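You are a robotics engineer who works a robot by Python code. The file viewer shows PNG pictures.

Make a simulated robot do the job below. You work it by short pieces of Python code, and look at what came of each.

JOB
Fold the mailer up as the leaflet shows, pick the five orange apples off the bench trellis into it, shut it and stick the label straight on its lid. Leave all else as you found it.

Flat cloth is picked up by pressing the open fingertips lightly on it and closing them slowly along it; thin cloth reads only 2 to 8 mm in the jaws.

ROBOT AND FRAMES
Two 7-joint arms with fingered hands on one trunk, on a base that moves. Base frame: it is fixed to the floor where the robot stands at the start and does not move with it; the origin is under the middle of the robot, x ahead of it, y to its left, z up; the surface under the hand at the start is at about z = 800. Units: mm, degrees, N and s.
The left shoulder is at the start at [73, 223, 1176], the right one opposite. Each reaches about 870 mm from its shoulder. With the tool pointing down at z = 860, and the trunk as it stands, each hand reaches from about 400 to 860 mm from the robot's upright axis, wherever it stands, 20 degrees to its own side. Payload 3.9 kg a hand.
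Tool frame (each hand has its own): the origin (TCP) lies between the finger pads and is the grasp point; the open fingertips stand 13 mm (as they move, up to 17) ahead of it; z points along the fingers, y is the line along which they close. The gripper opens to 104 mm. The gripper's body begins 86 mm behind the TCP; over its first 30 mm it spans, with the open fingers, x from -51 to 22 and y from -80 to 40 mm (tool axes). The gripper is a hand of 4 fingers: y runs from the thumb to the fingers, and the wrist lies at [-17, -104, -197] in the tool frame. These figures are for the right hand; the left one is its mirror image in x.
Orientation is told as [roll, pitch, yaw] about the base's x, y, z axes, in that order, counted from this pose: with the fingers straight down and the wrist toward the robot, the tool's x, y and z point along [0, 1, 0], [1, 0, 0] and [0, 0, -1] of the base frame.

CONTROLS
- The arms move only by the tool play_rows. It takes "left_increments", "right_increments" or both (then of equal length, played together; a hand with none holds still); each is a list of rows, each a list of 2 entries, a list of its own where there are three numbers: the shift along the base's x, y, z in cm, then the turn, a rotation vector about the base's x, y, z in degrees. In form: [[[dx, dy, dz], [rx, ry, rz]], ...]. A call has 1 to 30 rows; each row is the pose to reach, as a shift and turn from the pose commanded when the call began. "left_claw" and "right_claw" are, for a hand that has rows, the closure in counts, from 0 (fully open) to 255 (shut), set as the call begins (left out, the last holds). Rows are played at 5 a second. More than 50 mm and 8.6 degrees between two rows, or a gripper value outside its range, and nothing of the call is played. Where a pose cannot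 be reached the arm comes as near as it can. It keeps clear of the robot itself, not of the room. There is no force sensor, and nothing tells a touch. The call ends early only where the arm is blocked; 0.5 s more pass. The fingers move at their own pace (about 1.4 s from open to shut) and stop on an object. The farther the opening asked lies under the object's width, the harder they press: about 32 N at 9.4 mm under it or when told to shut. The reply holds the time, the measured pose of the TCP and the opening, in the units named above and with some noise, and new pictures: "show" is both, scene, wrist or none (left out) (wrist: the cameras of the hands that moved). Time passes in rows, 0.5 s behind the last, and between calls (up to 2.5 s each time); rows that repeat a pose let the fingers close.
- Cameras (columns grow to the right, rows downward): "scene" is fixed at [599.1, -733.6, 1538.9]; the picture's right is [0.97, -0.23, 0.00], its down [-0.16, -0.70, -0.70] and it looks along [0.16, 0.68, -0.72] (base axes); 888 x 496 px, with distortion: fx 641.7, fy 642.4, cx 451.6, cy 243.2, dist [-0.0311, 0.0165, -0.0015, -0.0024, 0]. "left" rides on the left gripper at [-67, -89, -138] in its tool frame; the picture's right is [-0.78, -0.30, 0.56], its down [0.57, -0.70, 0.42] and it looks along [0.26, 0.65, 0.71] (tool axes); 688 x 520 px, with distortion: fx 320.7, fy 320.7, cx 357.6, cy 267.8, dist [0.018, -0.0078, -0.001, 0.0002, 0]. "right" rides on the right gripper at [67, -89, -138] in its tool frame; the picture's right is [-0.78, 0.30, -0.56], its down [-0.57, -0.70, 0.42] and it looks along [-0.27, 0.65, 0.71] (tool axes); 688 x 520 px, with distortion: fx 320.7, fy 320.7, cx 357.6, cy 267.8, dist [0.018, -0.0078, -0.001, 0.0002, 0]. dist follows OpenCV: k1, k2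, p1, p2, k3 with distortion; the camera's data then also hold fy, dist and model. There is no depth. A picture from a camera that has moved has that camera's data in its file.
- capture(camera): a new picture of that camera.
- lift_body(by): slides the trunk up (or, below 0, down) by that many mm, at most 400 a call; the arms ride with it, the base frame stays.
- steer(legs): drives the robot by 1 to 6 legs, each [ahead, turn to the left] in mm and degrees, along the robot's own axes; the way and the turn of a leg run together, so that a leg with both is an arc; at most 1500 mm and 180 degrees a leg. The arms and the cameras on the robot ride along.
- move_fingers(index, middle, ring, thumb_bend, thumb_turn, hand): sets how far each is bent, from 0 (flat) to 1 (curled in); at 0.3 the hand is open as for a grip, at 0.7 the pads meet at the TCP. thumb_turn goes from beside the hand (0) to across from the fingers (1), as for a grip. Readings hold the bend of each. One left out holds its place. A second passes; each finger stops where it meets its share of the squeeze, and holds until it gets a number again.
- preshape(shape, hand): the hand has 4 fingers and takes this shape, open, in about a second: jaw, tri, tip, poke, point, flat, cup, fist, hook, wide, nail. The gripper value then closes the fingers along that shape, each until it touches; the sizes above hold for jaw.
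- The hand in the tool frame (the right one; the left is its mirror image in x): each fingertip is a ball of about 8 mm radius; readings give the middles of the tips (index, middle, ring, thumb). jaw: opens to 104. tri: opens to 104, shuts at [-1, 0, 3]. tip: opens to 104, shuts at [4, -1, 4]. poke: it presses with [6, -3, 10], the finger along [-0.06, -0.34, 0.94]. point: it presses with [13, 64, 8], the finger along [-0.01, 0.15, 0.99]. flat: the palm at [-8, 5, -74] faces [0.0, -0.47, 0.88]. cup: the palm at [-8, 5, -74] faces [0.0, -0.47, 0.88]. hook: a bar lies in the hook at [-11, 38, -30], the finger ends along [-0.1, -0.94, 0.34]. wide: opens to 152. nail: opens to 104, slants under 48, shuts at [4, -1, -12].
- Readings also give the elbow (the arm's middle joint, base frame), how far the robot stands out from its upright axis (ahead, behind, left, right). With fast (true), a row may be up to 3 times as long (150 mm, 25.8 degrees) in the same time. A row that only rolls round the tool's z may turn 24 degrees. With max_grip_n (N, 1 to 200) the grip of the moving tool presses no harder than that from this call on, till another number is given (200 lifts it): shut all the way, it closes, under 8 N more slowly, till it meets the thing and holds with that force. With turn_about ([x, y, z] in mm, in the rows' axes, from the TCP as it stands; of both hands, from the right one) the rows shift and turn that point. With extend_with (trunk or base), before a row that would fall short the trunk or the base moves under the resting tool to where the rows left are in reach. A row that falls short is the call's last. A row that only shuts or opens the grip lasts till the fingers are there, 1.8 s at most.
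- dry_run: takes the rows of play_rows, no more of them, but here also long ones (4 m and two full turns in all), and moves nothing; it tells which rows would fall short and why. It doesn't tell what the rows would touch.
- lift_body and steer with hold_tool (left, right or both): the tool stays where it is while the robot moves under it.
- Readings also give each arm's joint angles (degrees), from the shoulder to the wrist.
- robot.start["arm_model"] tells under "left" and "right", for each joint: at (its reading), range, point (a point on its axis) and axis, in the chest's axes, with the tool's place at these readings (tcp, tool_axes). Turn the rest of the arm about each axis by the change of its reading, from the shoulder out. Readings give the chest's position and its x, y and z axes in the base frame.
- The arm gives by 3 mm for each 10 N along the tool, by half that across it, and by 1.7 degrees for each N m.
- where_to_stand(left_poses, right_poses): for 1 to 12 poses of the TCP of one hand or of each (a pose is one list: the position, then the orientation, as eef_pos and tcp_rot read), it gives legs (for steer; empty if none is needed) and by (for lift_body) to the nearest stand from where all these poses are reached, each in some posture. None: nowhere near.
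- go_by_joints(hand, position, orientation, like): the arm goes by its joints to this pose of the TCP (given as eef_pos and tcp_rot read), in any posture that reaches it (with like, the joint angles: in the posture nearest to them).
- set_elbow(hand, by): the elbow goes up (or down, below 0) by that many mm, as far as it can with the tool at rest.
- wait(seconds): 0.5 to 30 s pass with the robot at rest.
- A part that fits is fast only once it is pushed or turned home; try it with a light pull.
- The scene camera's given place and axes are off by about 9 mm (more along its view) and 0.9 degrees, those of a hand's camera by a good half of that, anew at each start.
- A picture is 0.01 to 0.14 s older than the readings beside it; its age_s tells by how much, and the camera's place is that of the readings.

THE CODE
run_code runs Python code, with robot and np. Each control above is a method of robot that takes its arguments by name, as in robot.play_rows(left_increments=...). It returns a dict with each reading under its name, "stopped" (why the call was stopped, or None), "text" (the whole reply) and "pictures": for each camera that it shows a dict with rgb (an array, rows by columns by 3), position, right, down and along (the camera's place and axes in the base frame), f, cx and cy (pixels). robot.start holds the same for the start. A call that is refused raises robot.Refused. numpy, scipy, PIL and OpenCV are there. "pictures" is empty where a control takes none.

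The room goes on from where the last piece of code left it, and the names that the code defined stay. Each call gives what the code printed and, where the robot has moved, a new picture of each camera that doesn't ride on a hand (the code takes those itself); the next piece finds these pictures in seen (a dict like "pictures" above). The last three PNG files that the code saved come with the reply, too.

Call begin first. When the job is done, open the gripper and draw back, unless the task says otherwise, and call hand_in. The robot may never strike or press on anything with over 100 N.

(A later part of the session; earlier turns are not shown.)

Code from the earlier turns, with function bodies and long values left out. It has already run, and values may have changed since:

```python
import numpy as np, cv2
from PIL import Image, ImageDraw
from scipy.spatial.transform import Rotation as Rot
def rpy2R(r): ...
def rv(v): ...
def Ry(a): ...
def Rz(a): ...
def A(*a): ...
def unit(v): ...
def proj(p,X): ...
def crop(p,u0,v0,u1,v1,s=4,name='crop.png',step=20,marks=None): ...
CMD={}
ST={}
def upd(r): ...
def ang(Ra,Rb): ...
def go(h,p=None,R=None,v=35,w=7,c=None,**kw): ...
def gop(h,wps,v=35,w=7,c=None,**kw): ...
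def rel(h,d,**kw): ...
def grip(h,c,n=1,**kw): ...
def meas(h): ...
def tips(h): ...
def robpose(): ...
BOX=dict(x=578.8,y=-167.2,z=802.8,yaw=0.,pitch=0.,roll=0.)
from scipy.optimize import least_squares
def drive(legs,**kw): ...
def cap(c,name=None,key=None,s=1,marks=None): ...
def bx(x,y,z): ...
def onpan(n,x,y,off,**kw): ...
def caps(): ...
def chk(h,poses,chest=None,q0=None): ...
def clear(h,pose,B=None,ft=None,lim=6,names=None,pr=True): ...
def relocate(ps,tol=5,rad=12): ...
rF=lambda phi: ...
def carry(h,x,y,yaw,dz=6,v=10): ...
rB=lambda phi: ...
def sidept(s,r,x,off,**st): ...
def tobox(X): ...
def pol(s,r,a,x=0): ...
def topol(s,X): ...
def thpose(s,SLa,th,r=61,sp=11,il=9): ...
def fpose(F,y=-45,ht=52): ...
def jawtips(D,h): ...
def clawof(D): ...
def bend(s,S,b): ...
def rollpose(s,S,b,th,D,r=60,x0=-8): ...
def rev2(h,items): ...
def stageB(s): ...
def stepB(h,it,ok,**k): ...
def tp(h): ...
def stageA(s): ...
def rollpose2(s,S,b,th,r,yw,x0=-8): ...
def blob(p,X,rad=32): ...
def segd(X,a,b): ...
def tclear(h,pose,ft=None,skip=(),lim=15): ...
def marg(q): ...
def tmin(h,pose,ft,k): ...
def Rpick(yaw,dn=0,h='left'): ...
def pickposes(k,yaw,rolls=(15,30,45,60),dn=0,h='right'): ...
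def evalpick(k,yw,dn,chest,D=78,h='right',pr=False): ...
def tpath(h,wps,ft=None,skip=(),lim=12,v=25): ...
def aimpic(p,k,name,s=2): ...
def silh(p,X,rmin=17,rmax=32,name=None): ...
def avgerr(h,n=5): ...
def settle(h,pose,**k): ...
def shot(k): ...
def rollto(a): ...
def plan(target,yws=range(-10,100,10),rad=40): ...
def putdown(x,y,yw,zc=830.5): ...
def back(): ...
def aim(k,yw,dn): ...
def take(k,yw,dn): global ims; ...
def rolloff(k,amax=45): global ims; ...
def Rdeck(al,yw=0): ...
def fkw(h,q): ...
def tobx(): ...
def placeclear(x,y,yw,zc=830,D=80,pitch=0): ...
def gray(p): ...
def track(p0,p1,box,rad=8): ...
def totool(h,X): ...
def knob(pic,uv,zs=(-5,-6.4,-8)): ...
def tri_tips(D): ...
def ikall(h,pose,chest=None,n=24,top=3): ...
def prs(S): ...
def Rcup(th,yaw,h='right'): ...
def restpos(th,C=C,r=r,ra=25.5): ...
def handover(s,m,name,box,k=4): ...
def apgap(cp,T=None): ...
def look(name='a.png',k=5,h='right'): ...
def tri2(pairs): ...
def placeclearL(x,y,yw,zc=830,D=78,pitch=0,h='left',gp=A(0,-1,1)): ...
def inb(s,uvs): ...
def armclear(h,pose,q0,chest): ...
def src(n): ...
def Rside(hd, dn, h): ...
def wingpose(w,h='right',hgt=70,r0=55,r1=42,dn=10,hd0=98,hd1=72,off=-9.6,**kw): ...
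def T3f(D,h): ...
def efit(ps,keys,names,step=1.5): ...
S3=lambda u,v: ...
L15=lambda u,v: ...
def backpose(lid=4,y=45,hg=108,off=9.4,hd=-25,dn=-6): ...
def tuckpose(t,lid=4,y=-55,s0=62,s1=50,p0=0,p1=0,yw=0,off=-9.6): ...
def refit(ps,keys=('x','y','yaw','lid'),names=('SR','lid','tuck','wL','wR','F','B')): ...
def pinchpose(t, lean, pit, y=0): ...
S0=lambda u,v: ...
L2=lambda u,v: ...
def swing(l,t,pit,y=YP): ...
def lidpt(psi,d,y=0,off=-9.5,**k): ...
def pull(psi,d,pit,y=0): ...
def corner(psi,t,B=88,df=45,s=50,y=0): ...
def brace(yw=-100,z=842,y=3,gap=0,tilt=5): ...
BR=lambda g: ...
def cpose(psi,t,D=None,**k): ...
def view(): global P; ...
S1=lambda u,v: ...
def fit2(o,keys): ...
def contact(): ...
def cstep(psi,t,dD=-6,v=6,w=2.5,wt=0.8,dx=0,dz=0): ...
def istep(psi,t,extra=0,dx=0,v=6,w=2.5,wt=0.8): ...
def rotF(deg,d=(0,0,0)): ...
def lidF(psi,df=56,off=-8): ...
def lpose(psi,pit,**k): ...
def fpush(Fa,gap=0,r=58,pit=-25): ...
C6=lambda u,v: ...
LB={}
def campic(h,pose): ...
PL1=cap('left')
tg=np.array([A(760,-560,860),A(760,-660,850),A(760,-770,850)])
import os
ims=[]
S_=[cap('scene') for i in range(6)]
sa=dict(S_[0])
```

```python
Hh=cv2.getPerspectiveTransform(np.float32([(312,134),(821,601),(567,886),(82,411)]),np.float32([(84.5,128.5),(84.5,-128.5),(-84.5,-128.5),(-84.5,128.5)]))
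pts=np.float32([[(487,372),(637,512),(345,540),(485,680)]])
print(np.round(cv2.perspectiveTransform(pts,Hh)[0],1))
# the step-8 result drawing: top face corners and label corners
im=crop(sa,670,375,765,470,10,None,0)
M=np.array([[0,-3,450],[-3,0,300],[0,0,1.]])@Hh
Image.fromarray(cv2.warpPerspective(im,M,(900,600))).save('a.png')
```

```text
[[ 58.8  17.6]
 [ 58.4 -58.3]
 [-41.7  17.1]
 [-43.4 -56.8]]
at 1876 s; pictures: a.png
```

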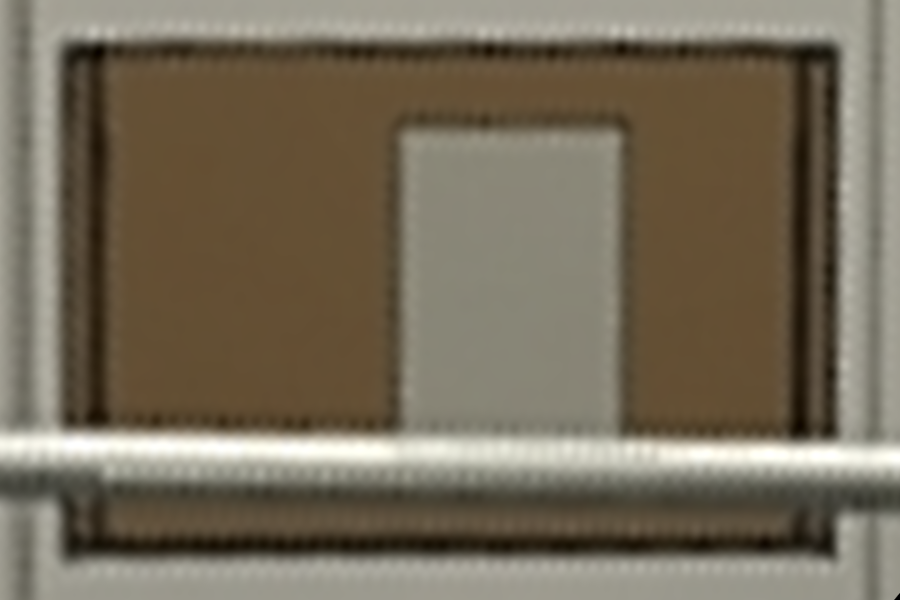

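```python
print(np.round(T3f(17,'left'),1),np.round(T3f(45,'left'),1))
c0,y0=robpose()
def Rlab(yw,al=0,byaw=0): return Rz(byaw)@Ry(al)@Rcup(0,yw)
for yw in (10,0,-15,-30):
    for dx,dz in ((60,-100),(60,0)):
        S=ikall('left',(A(740,147,876),Rlab(yw)),chest=(c0+A(dx,0,dz),0),n=16,top=2); print('pick',yw,dx,dz,prs(S))
    for dx,dz in ((0,0),(-120,0),(-120,-100)):
        S=ikall('left',(A(424,-202,915),Rlab(yw,20,-2.8)),chest=(c0+A(dx,0,dz),0),n=16,top=2); print('  place',yw,dx,dz,prs(S))
```

```text
[[ -7.   8.   4.]
 [ 11.   8.   4.]
 [ 30.  -7. -54.]
 [ -0.  -9.   3.]] [[ -8.4  21.9   4.1]
 [ 11.   22.1   4.4]
 [ 30.   -7.  -54. ]
 [ -0.  -22.9   3.2]]
pick 10 60 -100 m48 [26, 55, -45, 96, 9, -50, -110] el[238, 249, 1011] | m15 [54, 69, -68, 90, -149, 42, 72] el[288, 266, 1127]
pick 10 60 0 m64 [22, 43, -44, 79, -5, -39, -108] el[230, 208, 1060] | m4 [85, -19, 128, 77, -16, -33, 94] el[367, -105, 1195]
  place 10 0 0 m39 [94, 21, -105, 104, -125, 75, 120] el[353, 16, 1287] | m23 [69, 28, -101, 119, 31, -92, -58] el[330, 87, 1174]
  place 10 -120 0 m42 [91, 23, -103, 85, -122, 65, 100] el[234, 32, 1275] | m42 [81, 27, -105, 102, 43, -73, -65] el[228, 66, 1232]
  place 10 -120 -100 m42 [96, 32, -94, 93, -115, 73, 94] el[229, 62, 1222] | m33 [85, 34, -93, 111, 50, -82, -71] el[227, 91, 1167]
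pick 0 60 -100 m48 [58, 74, -92, 96, 4, -29, -78] el[273, 278, 1142] | m25 [32, 65, -39, 87, -139, 36, 39] el[243, 275, 1064]
pick 0 60 0 m65 [39, 60, -76, 79, -9, -25, -79] el[265, 254, 1147] | m17 [21, 46, -25, 74, -147, 29, 22] el[226, 226, 1075]
  place 0 0 0 m30 [89, 29, -102, 111, -134, 71, 113] el[352, 61, 1276] | m23 [8, 12, -62, 115, -17, -92, -120] el[99, 68, 975]
  place 0 -120 0 m38 [62, 33, -89, 106, 28, -74, -84] el[194, 120, 1157] | m36 [86, 31, -99, 91, -128, 60, 93] el[230, 74, 1267]
  place 0 -120 -100 m45 [92, 39, -91, 99, -119, 67, 86] el[223, 101, 1212] | m29 [64, 36, -77, 115, 36, -86, -90] el[198, 131, 1077]
pick -15 60 -100 m65 [39, 73, -57, 79, -93, 16, -5] el[244, 287, 1102] | m55 [57, 77, -92, 88, -14, -6, -71] el[261, 286, 1148]
pick -15 60 0 m69 [35, 62, -70, 71, -26, -2, -74] el[253, 261, 1146] | m61 [18, 44, -22, 64, -103, 24, -33] el[217, 222, 1066]
  place -15 0 0 m19 [70, 43, -89, 120, -145, 65, 90] el[318, 155, 1213] | m17 [29, 37, -75, 127, 6, -78, -106] el[194, 176, 1051]
  place -15 -120 0 m35 [39, 34, -68, 109, 20, -69, -113] el[124, 153, 1077] | m32 [75, 41, -90, 98, -132, 50, 74] el[209, 139, 1234]
  place -15 -120 -100 m40 [87, 48, -88, 104, -118, 54, 71] el[206, 152, 1202] | m25 [47, 38, -62, 119, 31, -80, -113] el[153, 160, 1017]
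pick -30 60 -100 m69 [27, 64, -39, 71, -64, 30, -55] el[229, 276, 1050] | m66 [46, 75, -77, 78, -17, 15, -82] el[250, 288, 1120]
pick -30 60 0 m63 [37, 61, -71, 65, -7, 15, -101] el[258, 259, 1147] | m54 [25, 51, -41, 56, -54, 27, -76] el[238, 238, 1097]
  place -30 0 0 m19 [29, 47, -54, 121, -145, 60, 42] el[195, 217, 1086] | m14 [28, 48, -73, 130, 14, -61, -118] el[184, 218, 1078]
  place -30 -120 0 m45 [81, 47, -100, 97, -119, 29, 58] el[204, 157, 1266] | m32 [48, 47, -77, 112, 32, -48, -119] el[141, 196, 1136]
  place -30 -120 -100 m39 [63, 53, -66, 105, -115, 52, 40] el[169, 204, 1115] | m22 [49, 49, -64, 122, 43, -62, -125] el[144, 204, 1052]
at 1876 s; pictures: none, as the robot has not moved
```

```python
go('left',A(570,130,1010),rpy2R([0,-34,0]))
go('right',A(420,-260,1000),rpy2R([0,-25,10]),c=0)
drive([[55,0]])
go('left',A(620,140,1000),rpy2R([0,-34,0]))
hx=unit(CMD['left'][1]@A(-17,104,197)); print(hx)
for sg in (1,-1):
    print(sg); chk('left',[(CMD['left'][0],rv(hx*sg*a)@CMD['left'][1]) for a in (45,90,135,180)])
print(np.round(rv(hx*180)@CMD['left'][1],2),np.round(Rlab(0),2))
```

```text
L p=[ 569.28  131.42 1009.7 ] rpy=[  0.1 -33.8  -0.3] err=[-0.72  1.42 -0.3 ] aerr=0.3 gap=65.9 j=[3, 76, -31, 116, -18, -33, 94] elb=[75, 313, 1174] t=1877.6
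  R p=[ 420.69 -259.    998.5 ] rpy=[ -0.2 -24.8   9.9] err=[ 0.69  1.   -1.5 ] aerr=0.3 gap=101.2 j=[51, 68, -93, 143, -17, -76, 102] elb=[215, -643, 1206] t=1878.8
robot (array([  33.06, -186.35, 1259.7 ]), np.float64(-0.03206805561350734))
  L p=[ 616.14  142.03 1002.4 ] rpy=[ -0.2 -34.4   0.3] err=[-3.86  2.03  2.4 ] aerr=0.5 gap=65.9 j=[-2, 75, -28, 115, -22, -31, 96] elb=[117, 316, 1170] t=1881.0
[ 0.88 -0.08 -0.47]
1
  l p=[ 620  140 1000] q=[  8  84 -39 112 -35 -23  73] e=0/0 elb=[ 140  321 1213] wrist=[ 423  157 1105]
  l p=[ 620  140 1000] q=[ 21  90 -55 112 -42 -18  43] e=0/0 elb=[ 158  321 1250] wrist=[ 424  158 1105]
  l p=[ 620  140 1000] q=[ 38  94 -76 114 -35 -16  -4] e=0/0 elb=[ 173  318 1278] wrist=[ 424  158 1105]
  l p=[ 620  140 1000] q=[ 47  95 -87 118 -16 -21 -65] e=0/0 elb=[ 178  317 1289] wrist=[ 424  157 1106]
-1
  l p=[ 620  140 1000] q=[ -7  52 -14 117  -3 -41  99] e=0/0 elb=[  94  261 1075] wrist=[ 424  156 1105]
  l p=[ 620  140 1000] q=[ -5  21   0 119   7 -56 103] e=0/0 elb=[ 97 139 987] wrist=[ 424  156 1105]
  l p=[ 620  140 1000] q=[ -1   1  10 120  10 -68 125] e=0/0 elb=[123  46 970] wrist=[ 424  157 1106]
  l p=[ 620  140 1000] q=[  6 -13  19 121  12 -76 154] e=0/0 elb=[153 -22 979] wrist=[ 424  157 1106]
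[[-0.13 -0.01  0.99]
 [-0.99 -0.07 -0.13]
 [ 0.07 -1.   -0.  ]] [[ 0.  0.  1.]
 [-1.  0.  0.]
 [ 0. -1.  0.]]
at 1881 s; pictures: scene
```

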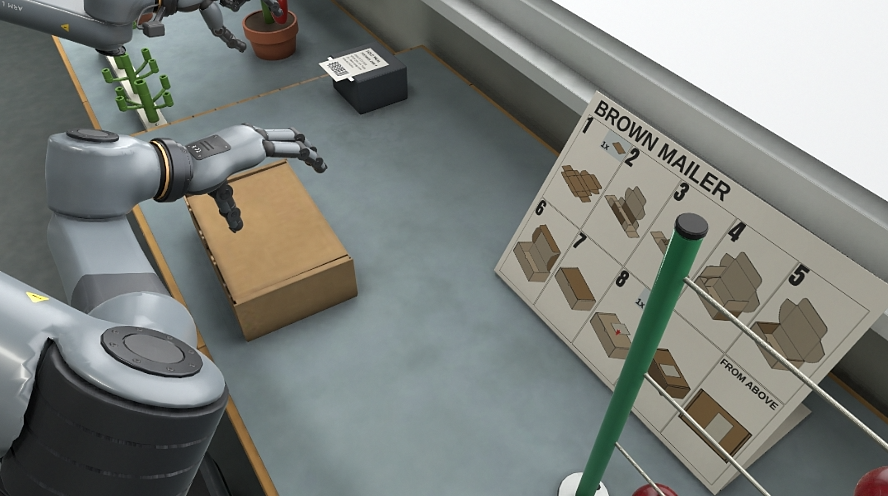

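```python
p,R=CMD['left']
gop('left',[(p,rv(hx*a)@R) for a in (45,90,135)]+[(p,Rlab(0))],w=8)
go('left',A(660,147,930),Rlab(0),c=clawof(48))
for pose in [(A(660,-90,900),rpy2R([0,-30,20])),(A(680,-60,880),rpy2R([0,-35,10])),(A(700,-60,870),rpy2R([0,-35,20])),(A(720,-40,870),rpy2R([0,-35,30]))]:
    q=campic('right',pose); print(np.round(q['position']),np.round(proj(q,np.array([LB[k] for k in ('FL','FR','BR','BL')]))).tolist()); chk('right',[pose])
```

```text
L p=[ 615.15  140.8  1002.4 ] rpy=[ -1.8  89.7 177.9] err=[-4.85  0.8   2.4 ] aerr=0.4 gap=65.9 j=[62, 94, -103, 122, -10, -36, -67] elb=[196, 308, 1299] t=1886.2
  L p=[655.69 148.07 932.4 ] rpy=[  35.8   89.6 -144.5] err=[-4.31  1.07  2.4 ] aerr=0.5 gap=33.9 j=[55, 80, -100, 104, -17, -32, -59] elb=[240, 296, 1250] t=1887.3
[493. -78. 977.] [[123.0, 97.0], [186.0, 156.0], [259.0, 171.0], [212.0, 129.0]]
  r p=[660 -90 900] q=[ 48  25 -79  82 -21 -47  94] e=0/0 elb=[ 335 -472 1087] wrist=[ 488 -170 1018]
[511. -20. 943.] [[65.0, 72.0], [164.0, 151.0], [236.0, 165.0], [171.0, 115.0]]
  r p=[680 -60 880] q=[ 48  11 -79  64 -31 -53 104] e=0/0 elb=[ 329 -404 1068] wrist=[ 488 -111  981]
[527. -50. 933.] [[112.0, 81.0], [189.0, 148.0], [266.0, 175.0], [211.0, 130.0]]
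  r p=[700 -60 870] q=[ 47  12 -76  58 -38 -36 106] e=0/0 elb=[ 328 -413 1068] wrist=[ 519 -144  971]
[548. -60. 933.] [[159.0, 113.0], [220.0, 172.0], [299.0, 203.0], [251.0, 161.0]]
  r p=[720 -40 870] q=[ 47   7 -65  46 -54 -17 110] e=0/0 elb=[ 327 -390 1067] wrist=[ 557 -154  971]
at 1887 s; pictures: scene
```

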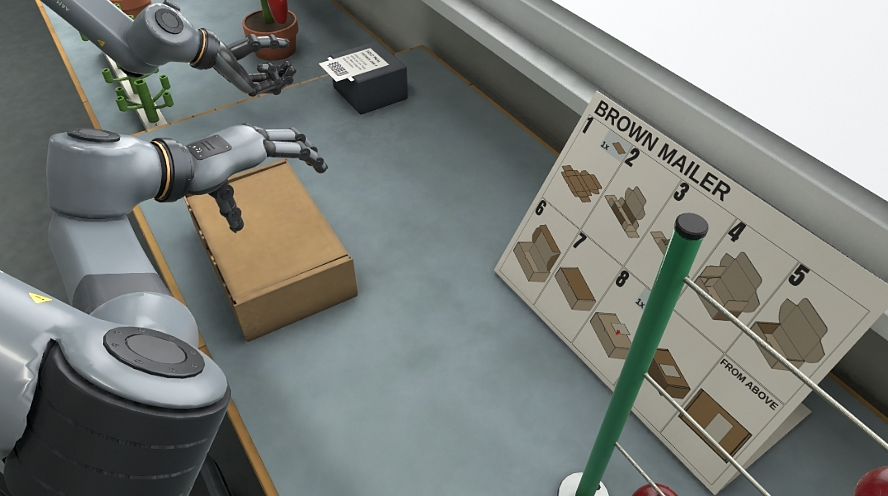

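```python
def zero(n=4):
    M={h:[] for h in CMD}
    for i in range(n):
        upd(robot.wait(seconds=0.5))
        for h in CMD: M[h].append(meas(h))
    for h in CMD:
        p=np.mean([m[0] for m in M[h]],0); R=Rot.from_matrix(np.array([m[1] for m in M[h]])).mean().as_matrix()
        print(h,'offset',np.round(p-CMD[h][0],1),round(ang(R,CMD[h][1]),2)); CMD[h]=(p,R)
zero()
gop('right',[(A(600,-150,980),rpy2R([0,-30,15])),(A(700,-70,905),rpy2R([0,-35,20]))])
go('left',A(700,147,877),Rlab(0),v=20)
P=caps(); LP=np.array([(731.5,185.2,876),(731.5,108.3,876),(847.5,108.3,876),(847.5,185.2,876)])
crop(P[0],0,0,688,520,1.5,'l.png',50,marks=LP); crop(P[1],0,0,344,260,3,'r.png',20,marks=np.vstack([LP,tips('left')])); crop(P[2],240,20,420,140,5,'s.png',20,marks=np.vstack([LP,tips('left')]));
print(np.round(tips('left'),1))
```

```text
left offset [-4.9  1.1  1.6] 0.35
right offset [-4.8  0.2  1.3] 0.22
  R p=[702.13 -69.32 904.8 ] rpy=[  0.2 -35.   20. ] err=[ 2.13  0.68 -0.2 ] aerr=0.2 gap=101.2 j=[60, 21, -90, 68, -25, -43, 113] elb=[366, -441, 1126] t=1892.5
  L p=[701.37 145.81 877.9 ] rpy=[  37.9   89.8 -141.9] err=[ 1.37 -1.19  0.9 ] aerr=0.3 gap=33.4 j=[51, 67, -97, 86, -20, -28, -55] elb=[275, 270, 1198] t=1893.8
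[[704.8 154.8 854.7]
 [704.9 134.1 854. ]
 [647.4 115.2 885.1]
 [703.5 145.8 903. ]]
at 1894 s; pictures: scene, l.png, r.png, s.png
```

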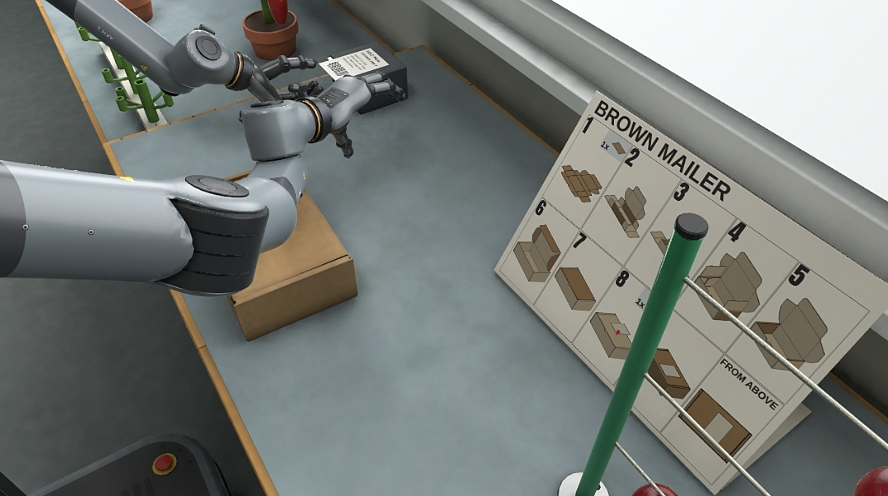

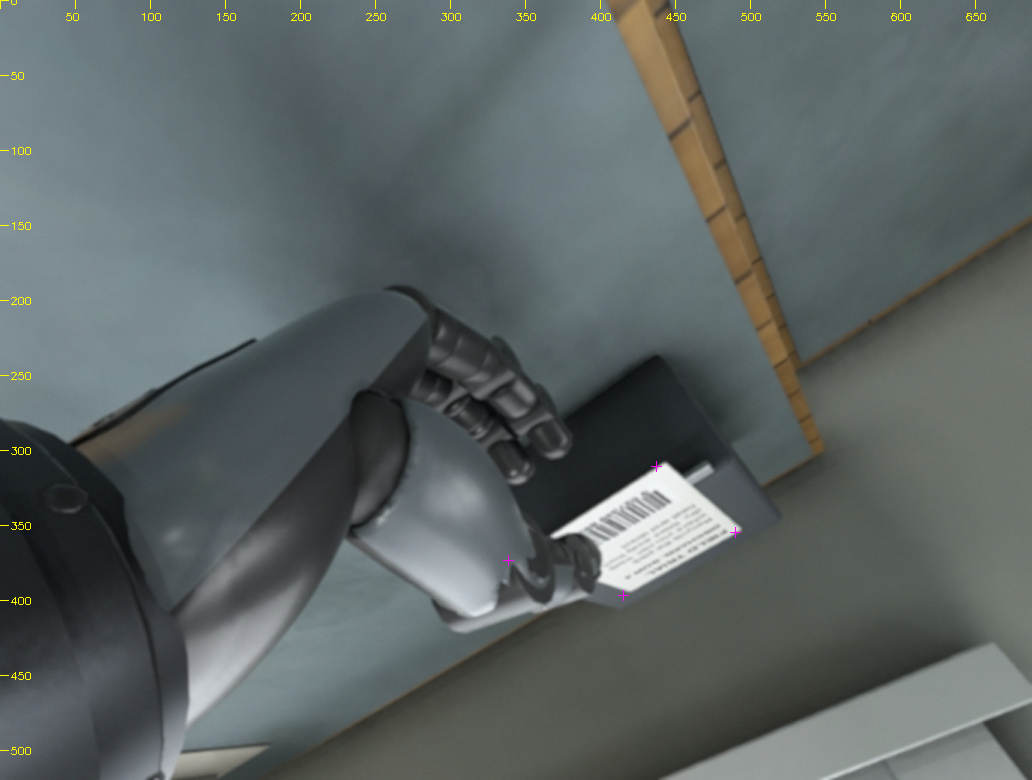

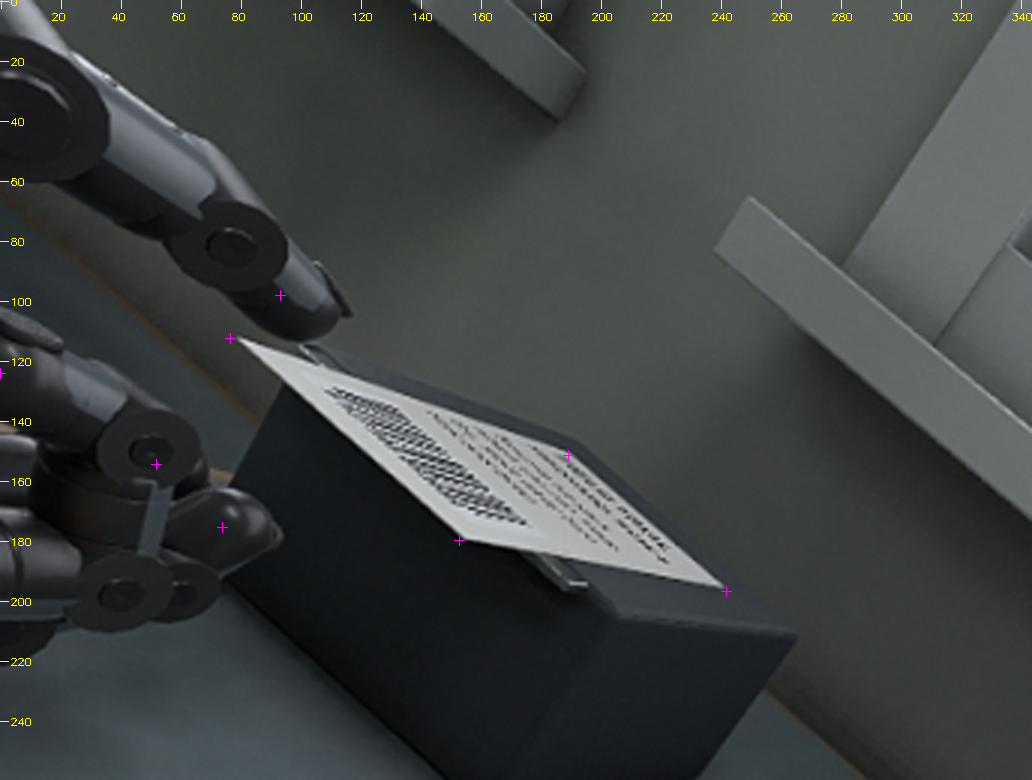

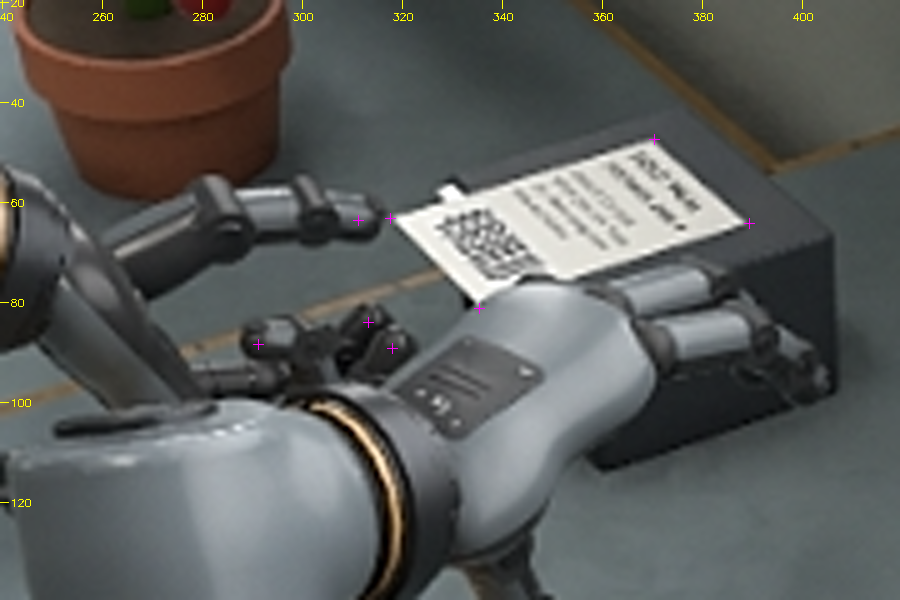

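```python
cv=lambda u,v,s,u0=0,v0=0:((u+.5)/s-.5+u0,(v+.5)/s-.5+v0)
o1=lambda X:(PL1,proj(PL1,X)[0])
for k,pr in {'FL':[(P[1],cv(237,337,3)),(P[0],cv(664,462,1.5)),(P[2],cv(393,216,5,240,20)),o1(LP[0])],'FR':[(P[1],cv(464,540,3)),o1(LP[1]),(P[2],S0(588,245))],'BR':[(P[1],cv(724,589,3)),(P[0],cv(629,592,1.5)),(P[2],cv(748,221,5,240,20)),o1(LP[2])],'BL':[(P[1],cv(571,452,3)),(P[0],cv(742,531,1.5)),(P[2],cv(654,141,5,240,20)),o1(LP[3])]}.items():
    X,e=tri2(pr); print(k,np.round(X,1),e)
```

```text
FL [733.1 186.7 875.7] [1.0, 1.9, 0.2, 1.9]
FR [731.9 107.9 876.1] [0.6, 0.5, 0.2]
BR [848.3 110.2 875.8] [0.3, 2.2, 0.3, 2.0]
BL [848.4 186.6 876.1] [1.2, 2.5, 1.5, 1.5]
at 1894 s; pictures: none, as the robot has not moved
```

```python
zero(3)
go('left',A(739.5,148,876),Rlab(0),v=6)
def lview():
    global P
    P=caps(); crop(P[0],250,220,560,450,3.3,'l.png',20); crop(P[1],0,0,344,260,3,'r.png',20); crop(P[2],240,20,420,140,5,'s.png',20)
lview(); print(np.round(tips('left'),1))
```

```text
left offset [-0.2  1.5 -0.1] 0.24
right offset [ 1.9 -0.3  0.1] 0.2
  L p=[740.97 145.55 877.1 ] rpy=[-111.2   89.6   68.8] err=[ 1.47 -2.45  1.1 ] aerr=0.4 gap=33.4 j=[53, 62, -97, 77, -17, -24, -57] elb=[292, 250, 1189] t=1897.0
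[[744.5 154.7 854. ]
 [744.6 134.  853.1]
 [686.9 115.1 883.8]
 [743.  145.3 902.2]]
at 1897 s; pictures: scene, l.png, r.png, s.png
```

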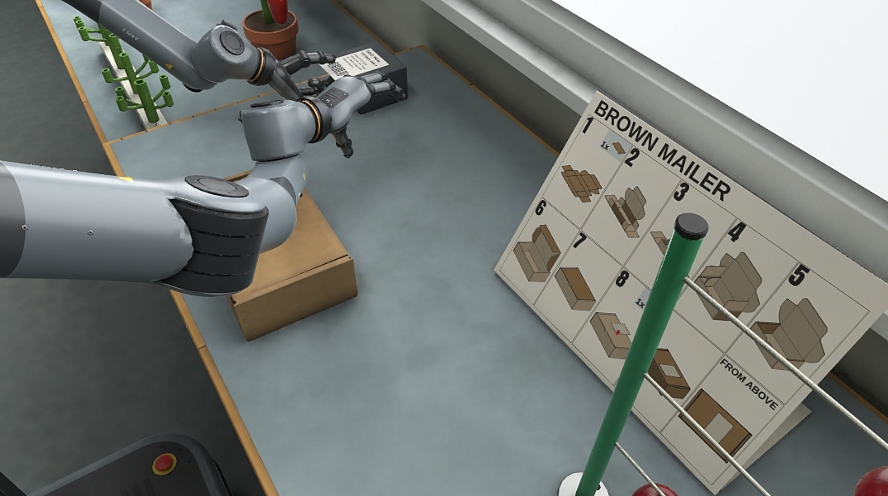

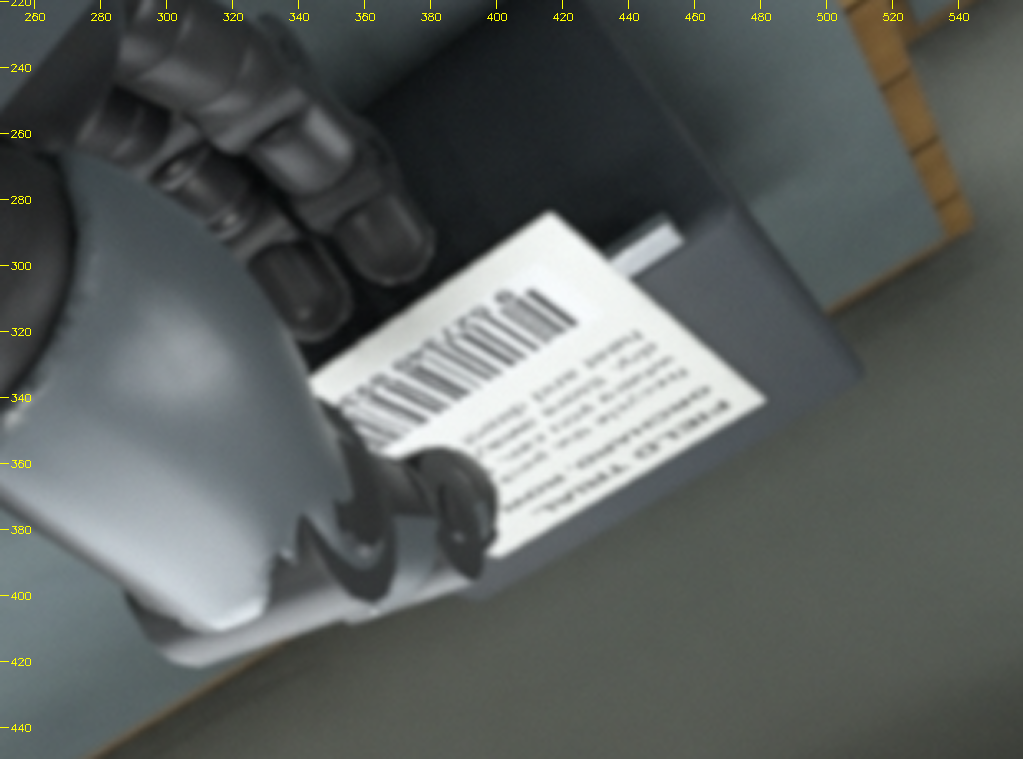

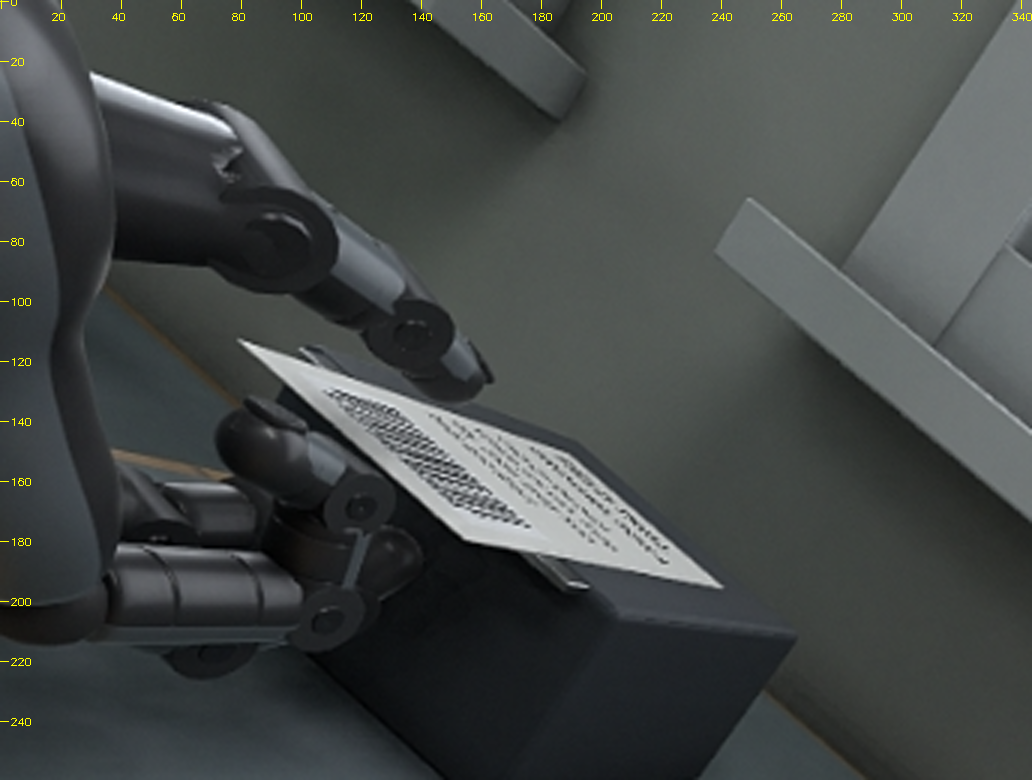

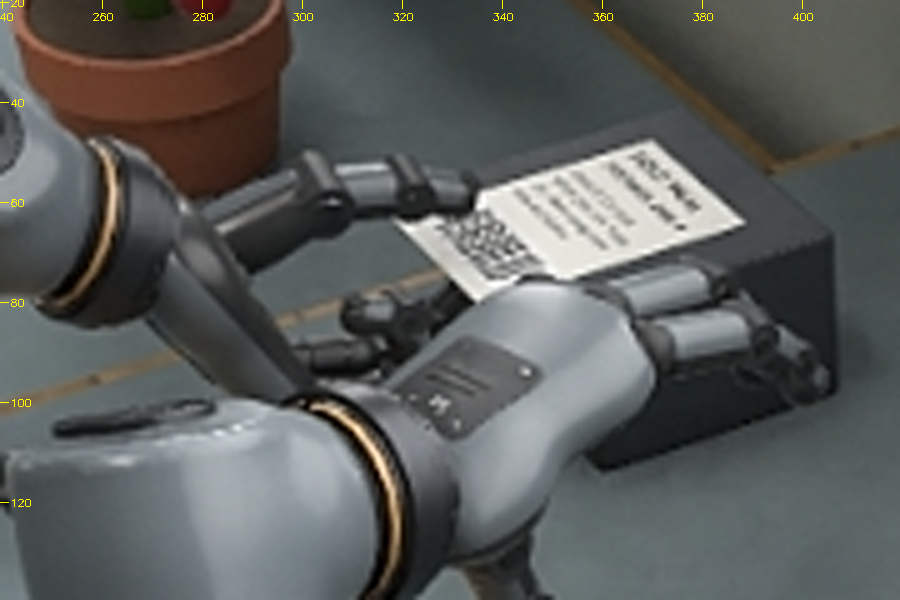

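```python
go('left',A(739,149,875.7),Rlab(0),c=clawof(28),v=6)
grip('left',255,n=6,max_grip_n=8)
upd(robot.wait(seconds=1)); print(ST['left_fingertips'],ST['left_finger_gap'])
lview(); print(np.round(tips('left'),1))
```

```text
L p=[740.15 147.98 876.3 ] rpy=[-112.1   89.5   67.9] err=[ 1.15 -1.02  0.6 ] aerr=0.5 gap=24.8 j=[53, 62, -97, 77, -17, -24, -57] elb=[294, 250, 1187] t=1897.7
  L p=[739.96 148.05 876.3 ] rpy=[-111.1   89.7   69. ] err=[ 0.96 -0.95  0.6 ] aerr=0.3 gap=0.1 j=[53, 62, -97, 77, -17, -24, -57] elb=[294, 250, 1187] t=1899.9
[[-6.4, 6.0, 4.0], [11.0, 3.1, 4.4], [29.7, -4.9, -64.2], [0.3, -8.2, 1.8]] 0.1
[[744.  154.4 870.3]
 [744.4 136.9 873. ]
 [675.9 118.1 880.7]
 [741.8 147.6 884.4]]
at 1901 s; pictures: scene, l.png, r.png, s.png
```

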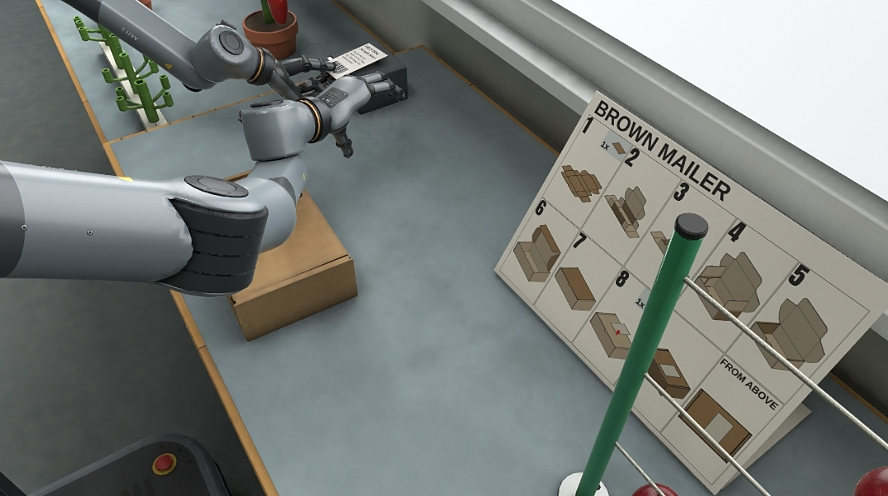

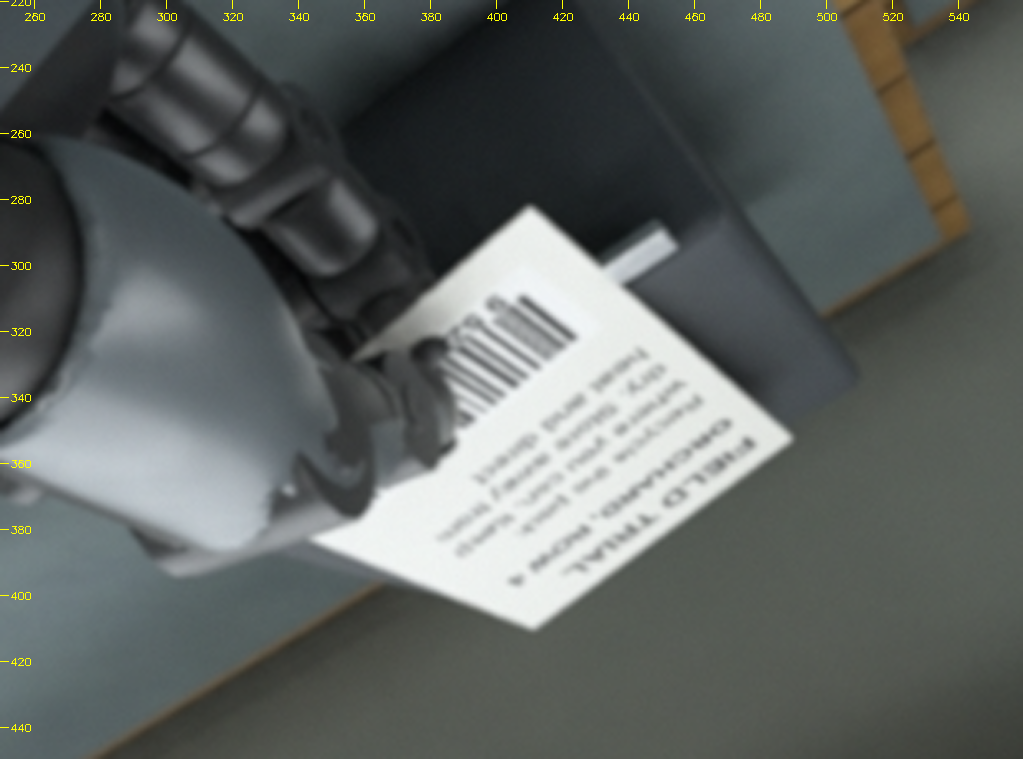

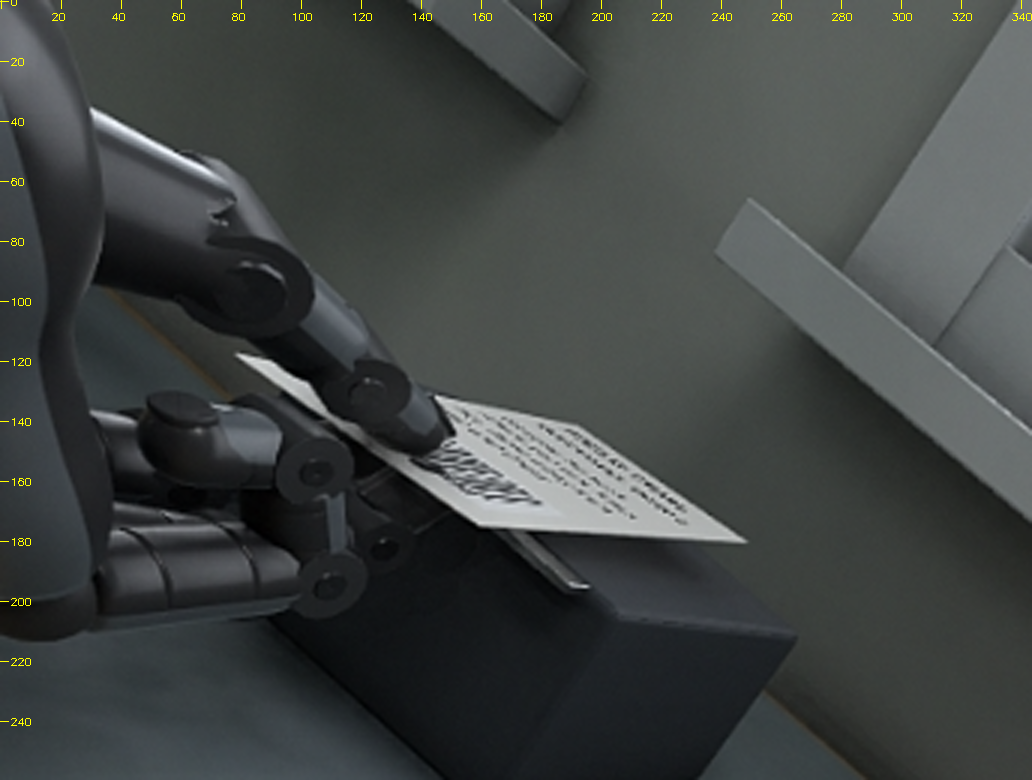

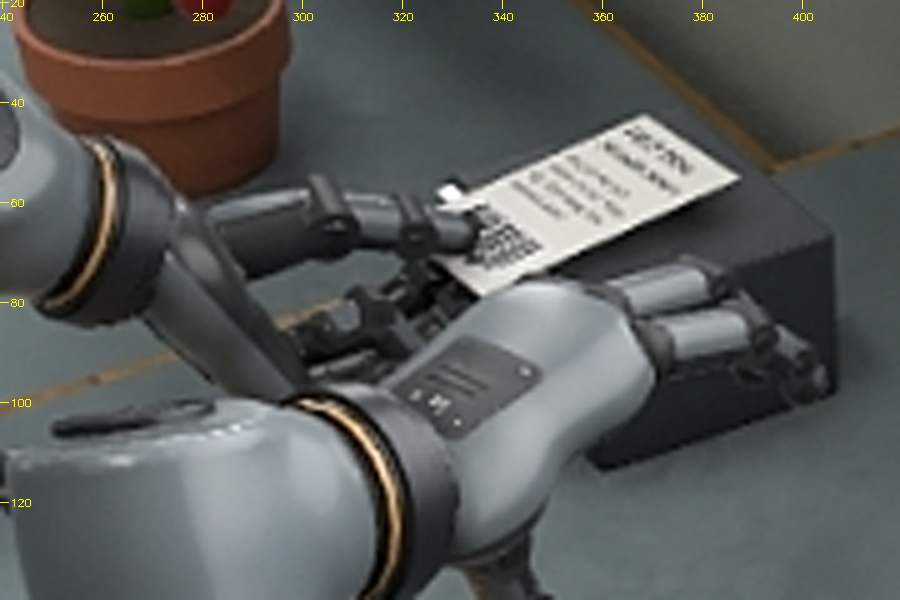

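```python
rel('left',(0,0,12),v=3); rel('left',(-20,0,20),v=8)
upd(robot.wait(seconds=3)); print(ST['left_fingertips'],ST['left_finger_gap'])
lview()
```

```text
L p=[741.25 147.79 887.3 ] rpy=[-104.9   89.6   75.2] err=[ 2.25 -1.21 -0.4 ] aerr=0.4 gap=0.1 j=[55, 63, -98, 79, -15, -24, -58] elb=[294, 249, 1200] t=1902.0
  L p=[720.75 149.08 908.3 ] rpy=[-109.6   89.6   70.5] err=[1.75 0.08 0.6 ] aerr=0.4 gap=0.1 j=[56, 69, -99, 88, -14, -27, -59] elb=[281, 270, 1218] t=1903.2
[[-6.9, 6.1, 2.4], [11.0, 3.1, 4.4], [29.7, -4.9, -64.2], [0.3, -8.2, 1.8]] 0.1
at 1906 s; pictures: scene, l.png, r.png, s.png
```

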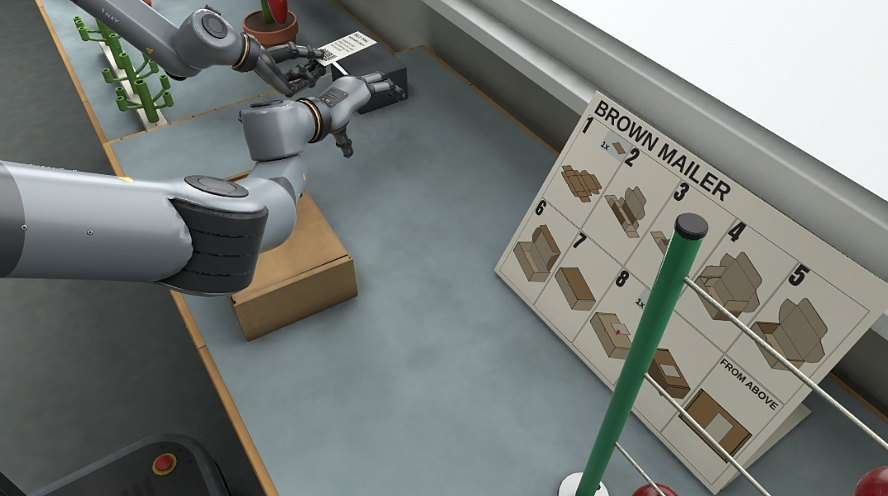

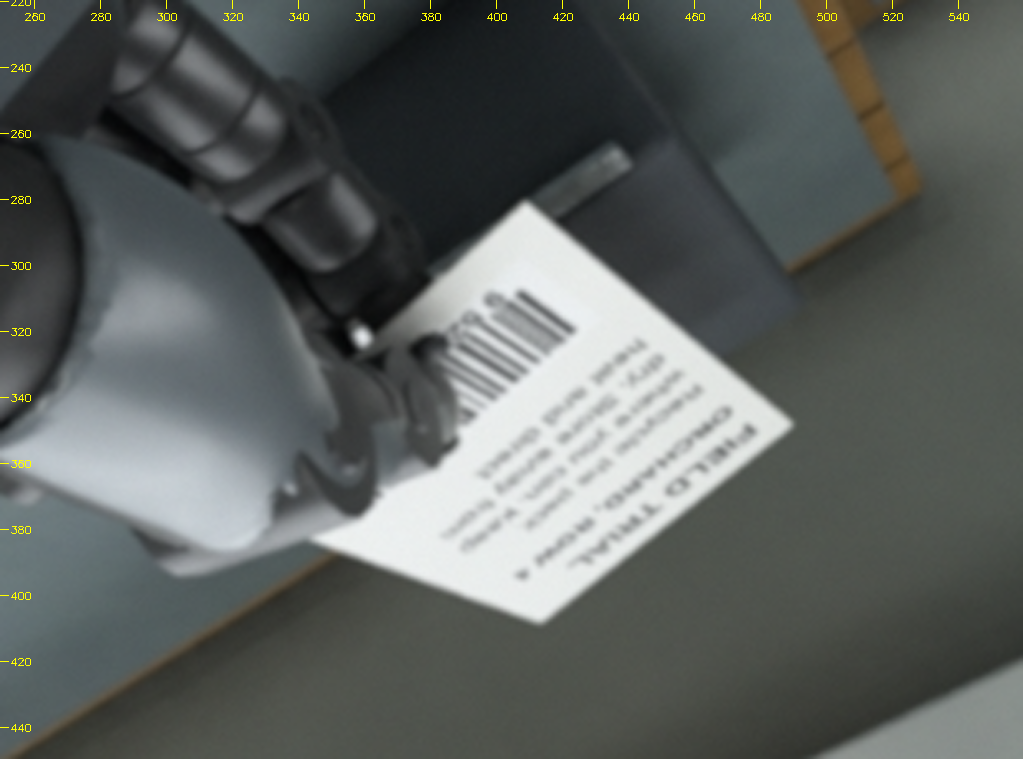

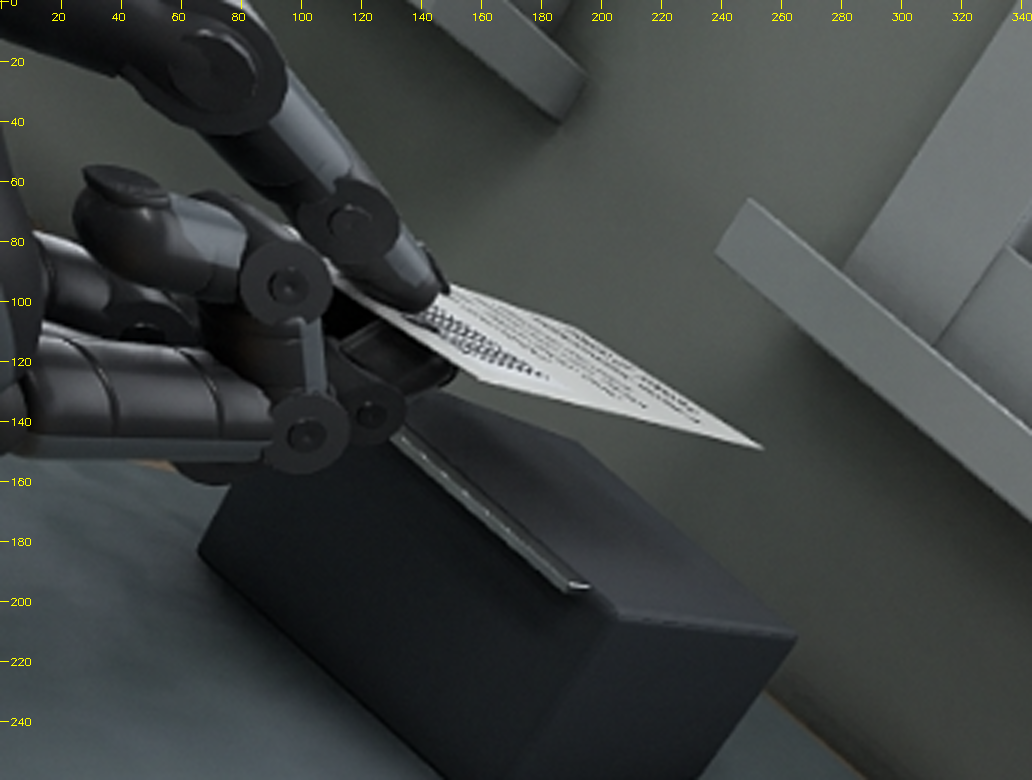

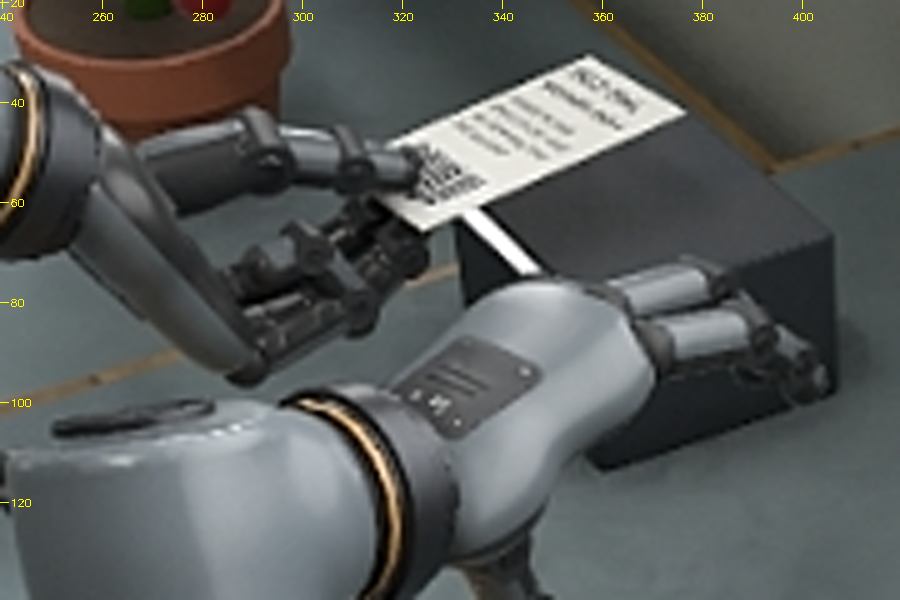

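```python
LL,LW=116.0,77.0
LK={'FL':A(-LL/2,LW/2,0),'FR':A(-LL/2,-LW/2,0),'BR':A(LL/2,-LW/2,0),'BL':A(LL/2,LW/2,0)}
def fitlab(ob,p0,R0):
    def f(x):
        R=Rot.from_rotvec(x[3:]).as_matrix()@R0; return np.concatenate([proj(p,p0+x[:3]+R@LK[k])[0]-uv for p,k,uv in ob])
    s=least_squares(f,np.zeros(6)); R=Rot.from_rotvec(s.x[3:]).as_matrix()@R0; c=p0+s.x[:3]
    print('label c',np.round(c,1),'rpy',np.round(Rot.from_matrix(R).as_euler('xyz',degrees=True),1),'res',np.round(s.fun,1)); return c,R
lc_=lambda u,v:cv(u,v,3.3,250,220)
ob=[(P[0],'FL',lc_(526,199)),(P[0],'BL',lc_(795,425)),(P[0],'BR',lc_(541,624)),(P[1],'FR',cv(479,381,3)),(P[1],'BR',cv(764,449,3)),(P[1],'BL',cv(573,323,3)),(P[2],'BL',cv(590,56,5,240,20)),(P[2],'BR',cv(686,112,5,240,20)),(P[2],'FR',cv(423,232,5,240,20))]
c,Rl=fitlab(ob,A(770,147,915),np.eye(3))
m=meas('left'); LT=((c-m[0])@m[1], m[1].T@Rl); print(np.round(LT[0],1),np.round(LT[1],3))
print({k:np.round(LT[0]+LT[1]@v,1).tolist() for k,v in LK.items()})
def labpose(al,h=0,dx=0,dy=0,dyaw=0):
    # far edge's middle at box (58.5+dx,-20.2+dy, lid top + h); near end raised by al
    R=Rz(BOX['yaw']+dyaw)@Ry(al); far=bx(LCX+LL/2+dx,-20.2+dy,ZL+h); c=far-R@A(LL/2,0,0)
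    Rt=R@LT[1].T; return c-Rt@LT[0],Rt
LCX=0; ZL=float(onpan('lid',200,0,-1.4)[2]); print(ZL,onpan('lid',300,0,-1.4))
for al in (10,12,14,16,18,20):
    ps=labpose(al); print(al,np.round(tobox(ps[0]),1),end=' '); clear('left',ps,lim=10)
    print('    ',prs(ikall('left',ps,chest=(A(-150,-187,1260),0),n=10,top=2)))
```

```text
label c [770.6 151.4 914. ] rpy [-7.7 -6.2  3. ] res [-0.6  1.5  0.8  0.4  1.   1.1 -1.8  0.3 -0.8  0.5 -1.1  2.1  0.3 -0.3  0.9 -0.5  0.  -0.4]
[-2.2 -5.9 49.6] [[-0.05 -0.99 -0.14]
 [-0.1   0.14 -0.98]
 [ 0.99 -0.04 -0.11]]
{'FL': [-37.4, 5.5, -9.4], 'FR': [38.8, -5.2, -6.6], 'BR': [32.9, -17.4, 108.6], 'BL': [-43.3, -6.6, 105.8]}
881.0757160882162 [ 408.97 -181.05  880.16]
10 [-48.5 -19.8 899.2]     lid:mid2=-9 F:mid2=-7 tuck:mid2=-7
     m41 [67, 31, -99, 103, 25, -73, -82] el[202, 105, 1173] | m33 [90, 25, -106, 89, -131, 60, 95] el[231, 43, 1273]
12 [-47.8 -19.8 902.9]     lid:mid2=-9 F:mid2=-8 tuck:mid1=-7
     m40 [70, 31, -100, 104, 30, -72, -82] el[208, 103, 1189] | m34 [86, 27, -101, 89, -130, 62, 89] el[229, 59, 1261]
14 [-46.9 -19.8 906.6]     F:mid1=-6 lid:mid1=-5 tuck:mid1=-4
     m37 [59, 31, -87, 103, 26, -78, -93] el[185, 113, 1139] | m36 [86, 28, -100, 89, -128, 62, 86] el[229, 64, 1261]
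16 [-46.  -19.8 910.2]     F:mid1=-2 lid:mid1=-0 tuck:mid1=-0
     m41 [88, 28, -101, 88, -123, 60, 84] el[229, 60, 1272] | m35 [56, 30, -82, 103, 27, -80, -98] el[178, 113, 1127]
18 [-44.9 -19.8 913.8]     F:mid1=3 lid:mid1=4 tuck:mid1=5
     m43 [86, 29, -98, 87, -121, 62, 80] el[228, 68, 1265] | m37 [62, 31, -86, 103, 34, -78, -95] el[193, 112, 1155]
20 [-43.7 -19.8 917.4]     F:mid1=8 lid:mid1=9 tuck:mid1=9
     m42 [82, 31, -92, 87, -122, 65, 75] el[225, 80, 1248] | m26 [43, 22, -66, 100, 21, -89, -113] el[141, 93, 1070]
at 1906 s; pictures: none, as the robot has not moved
```

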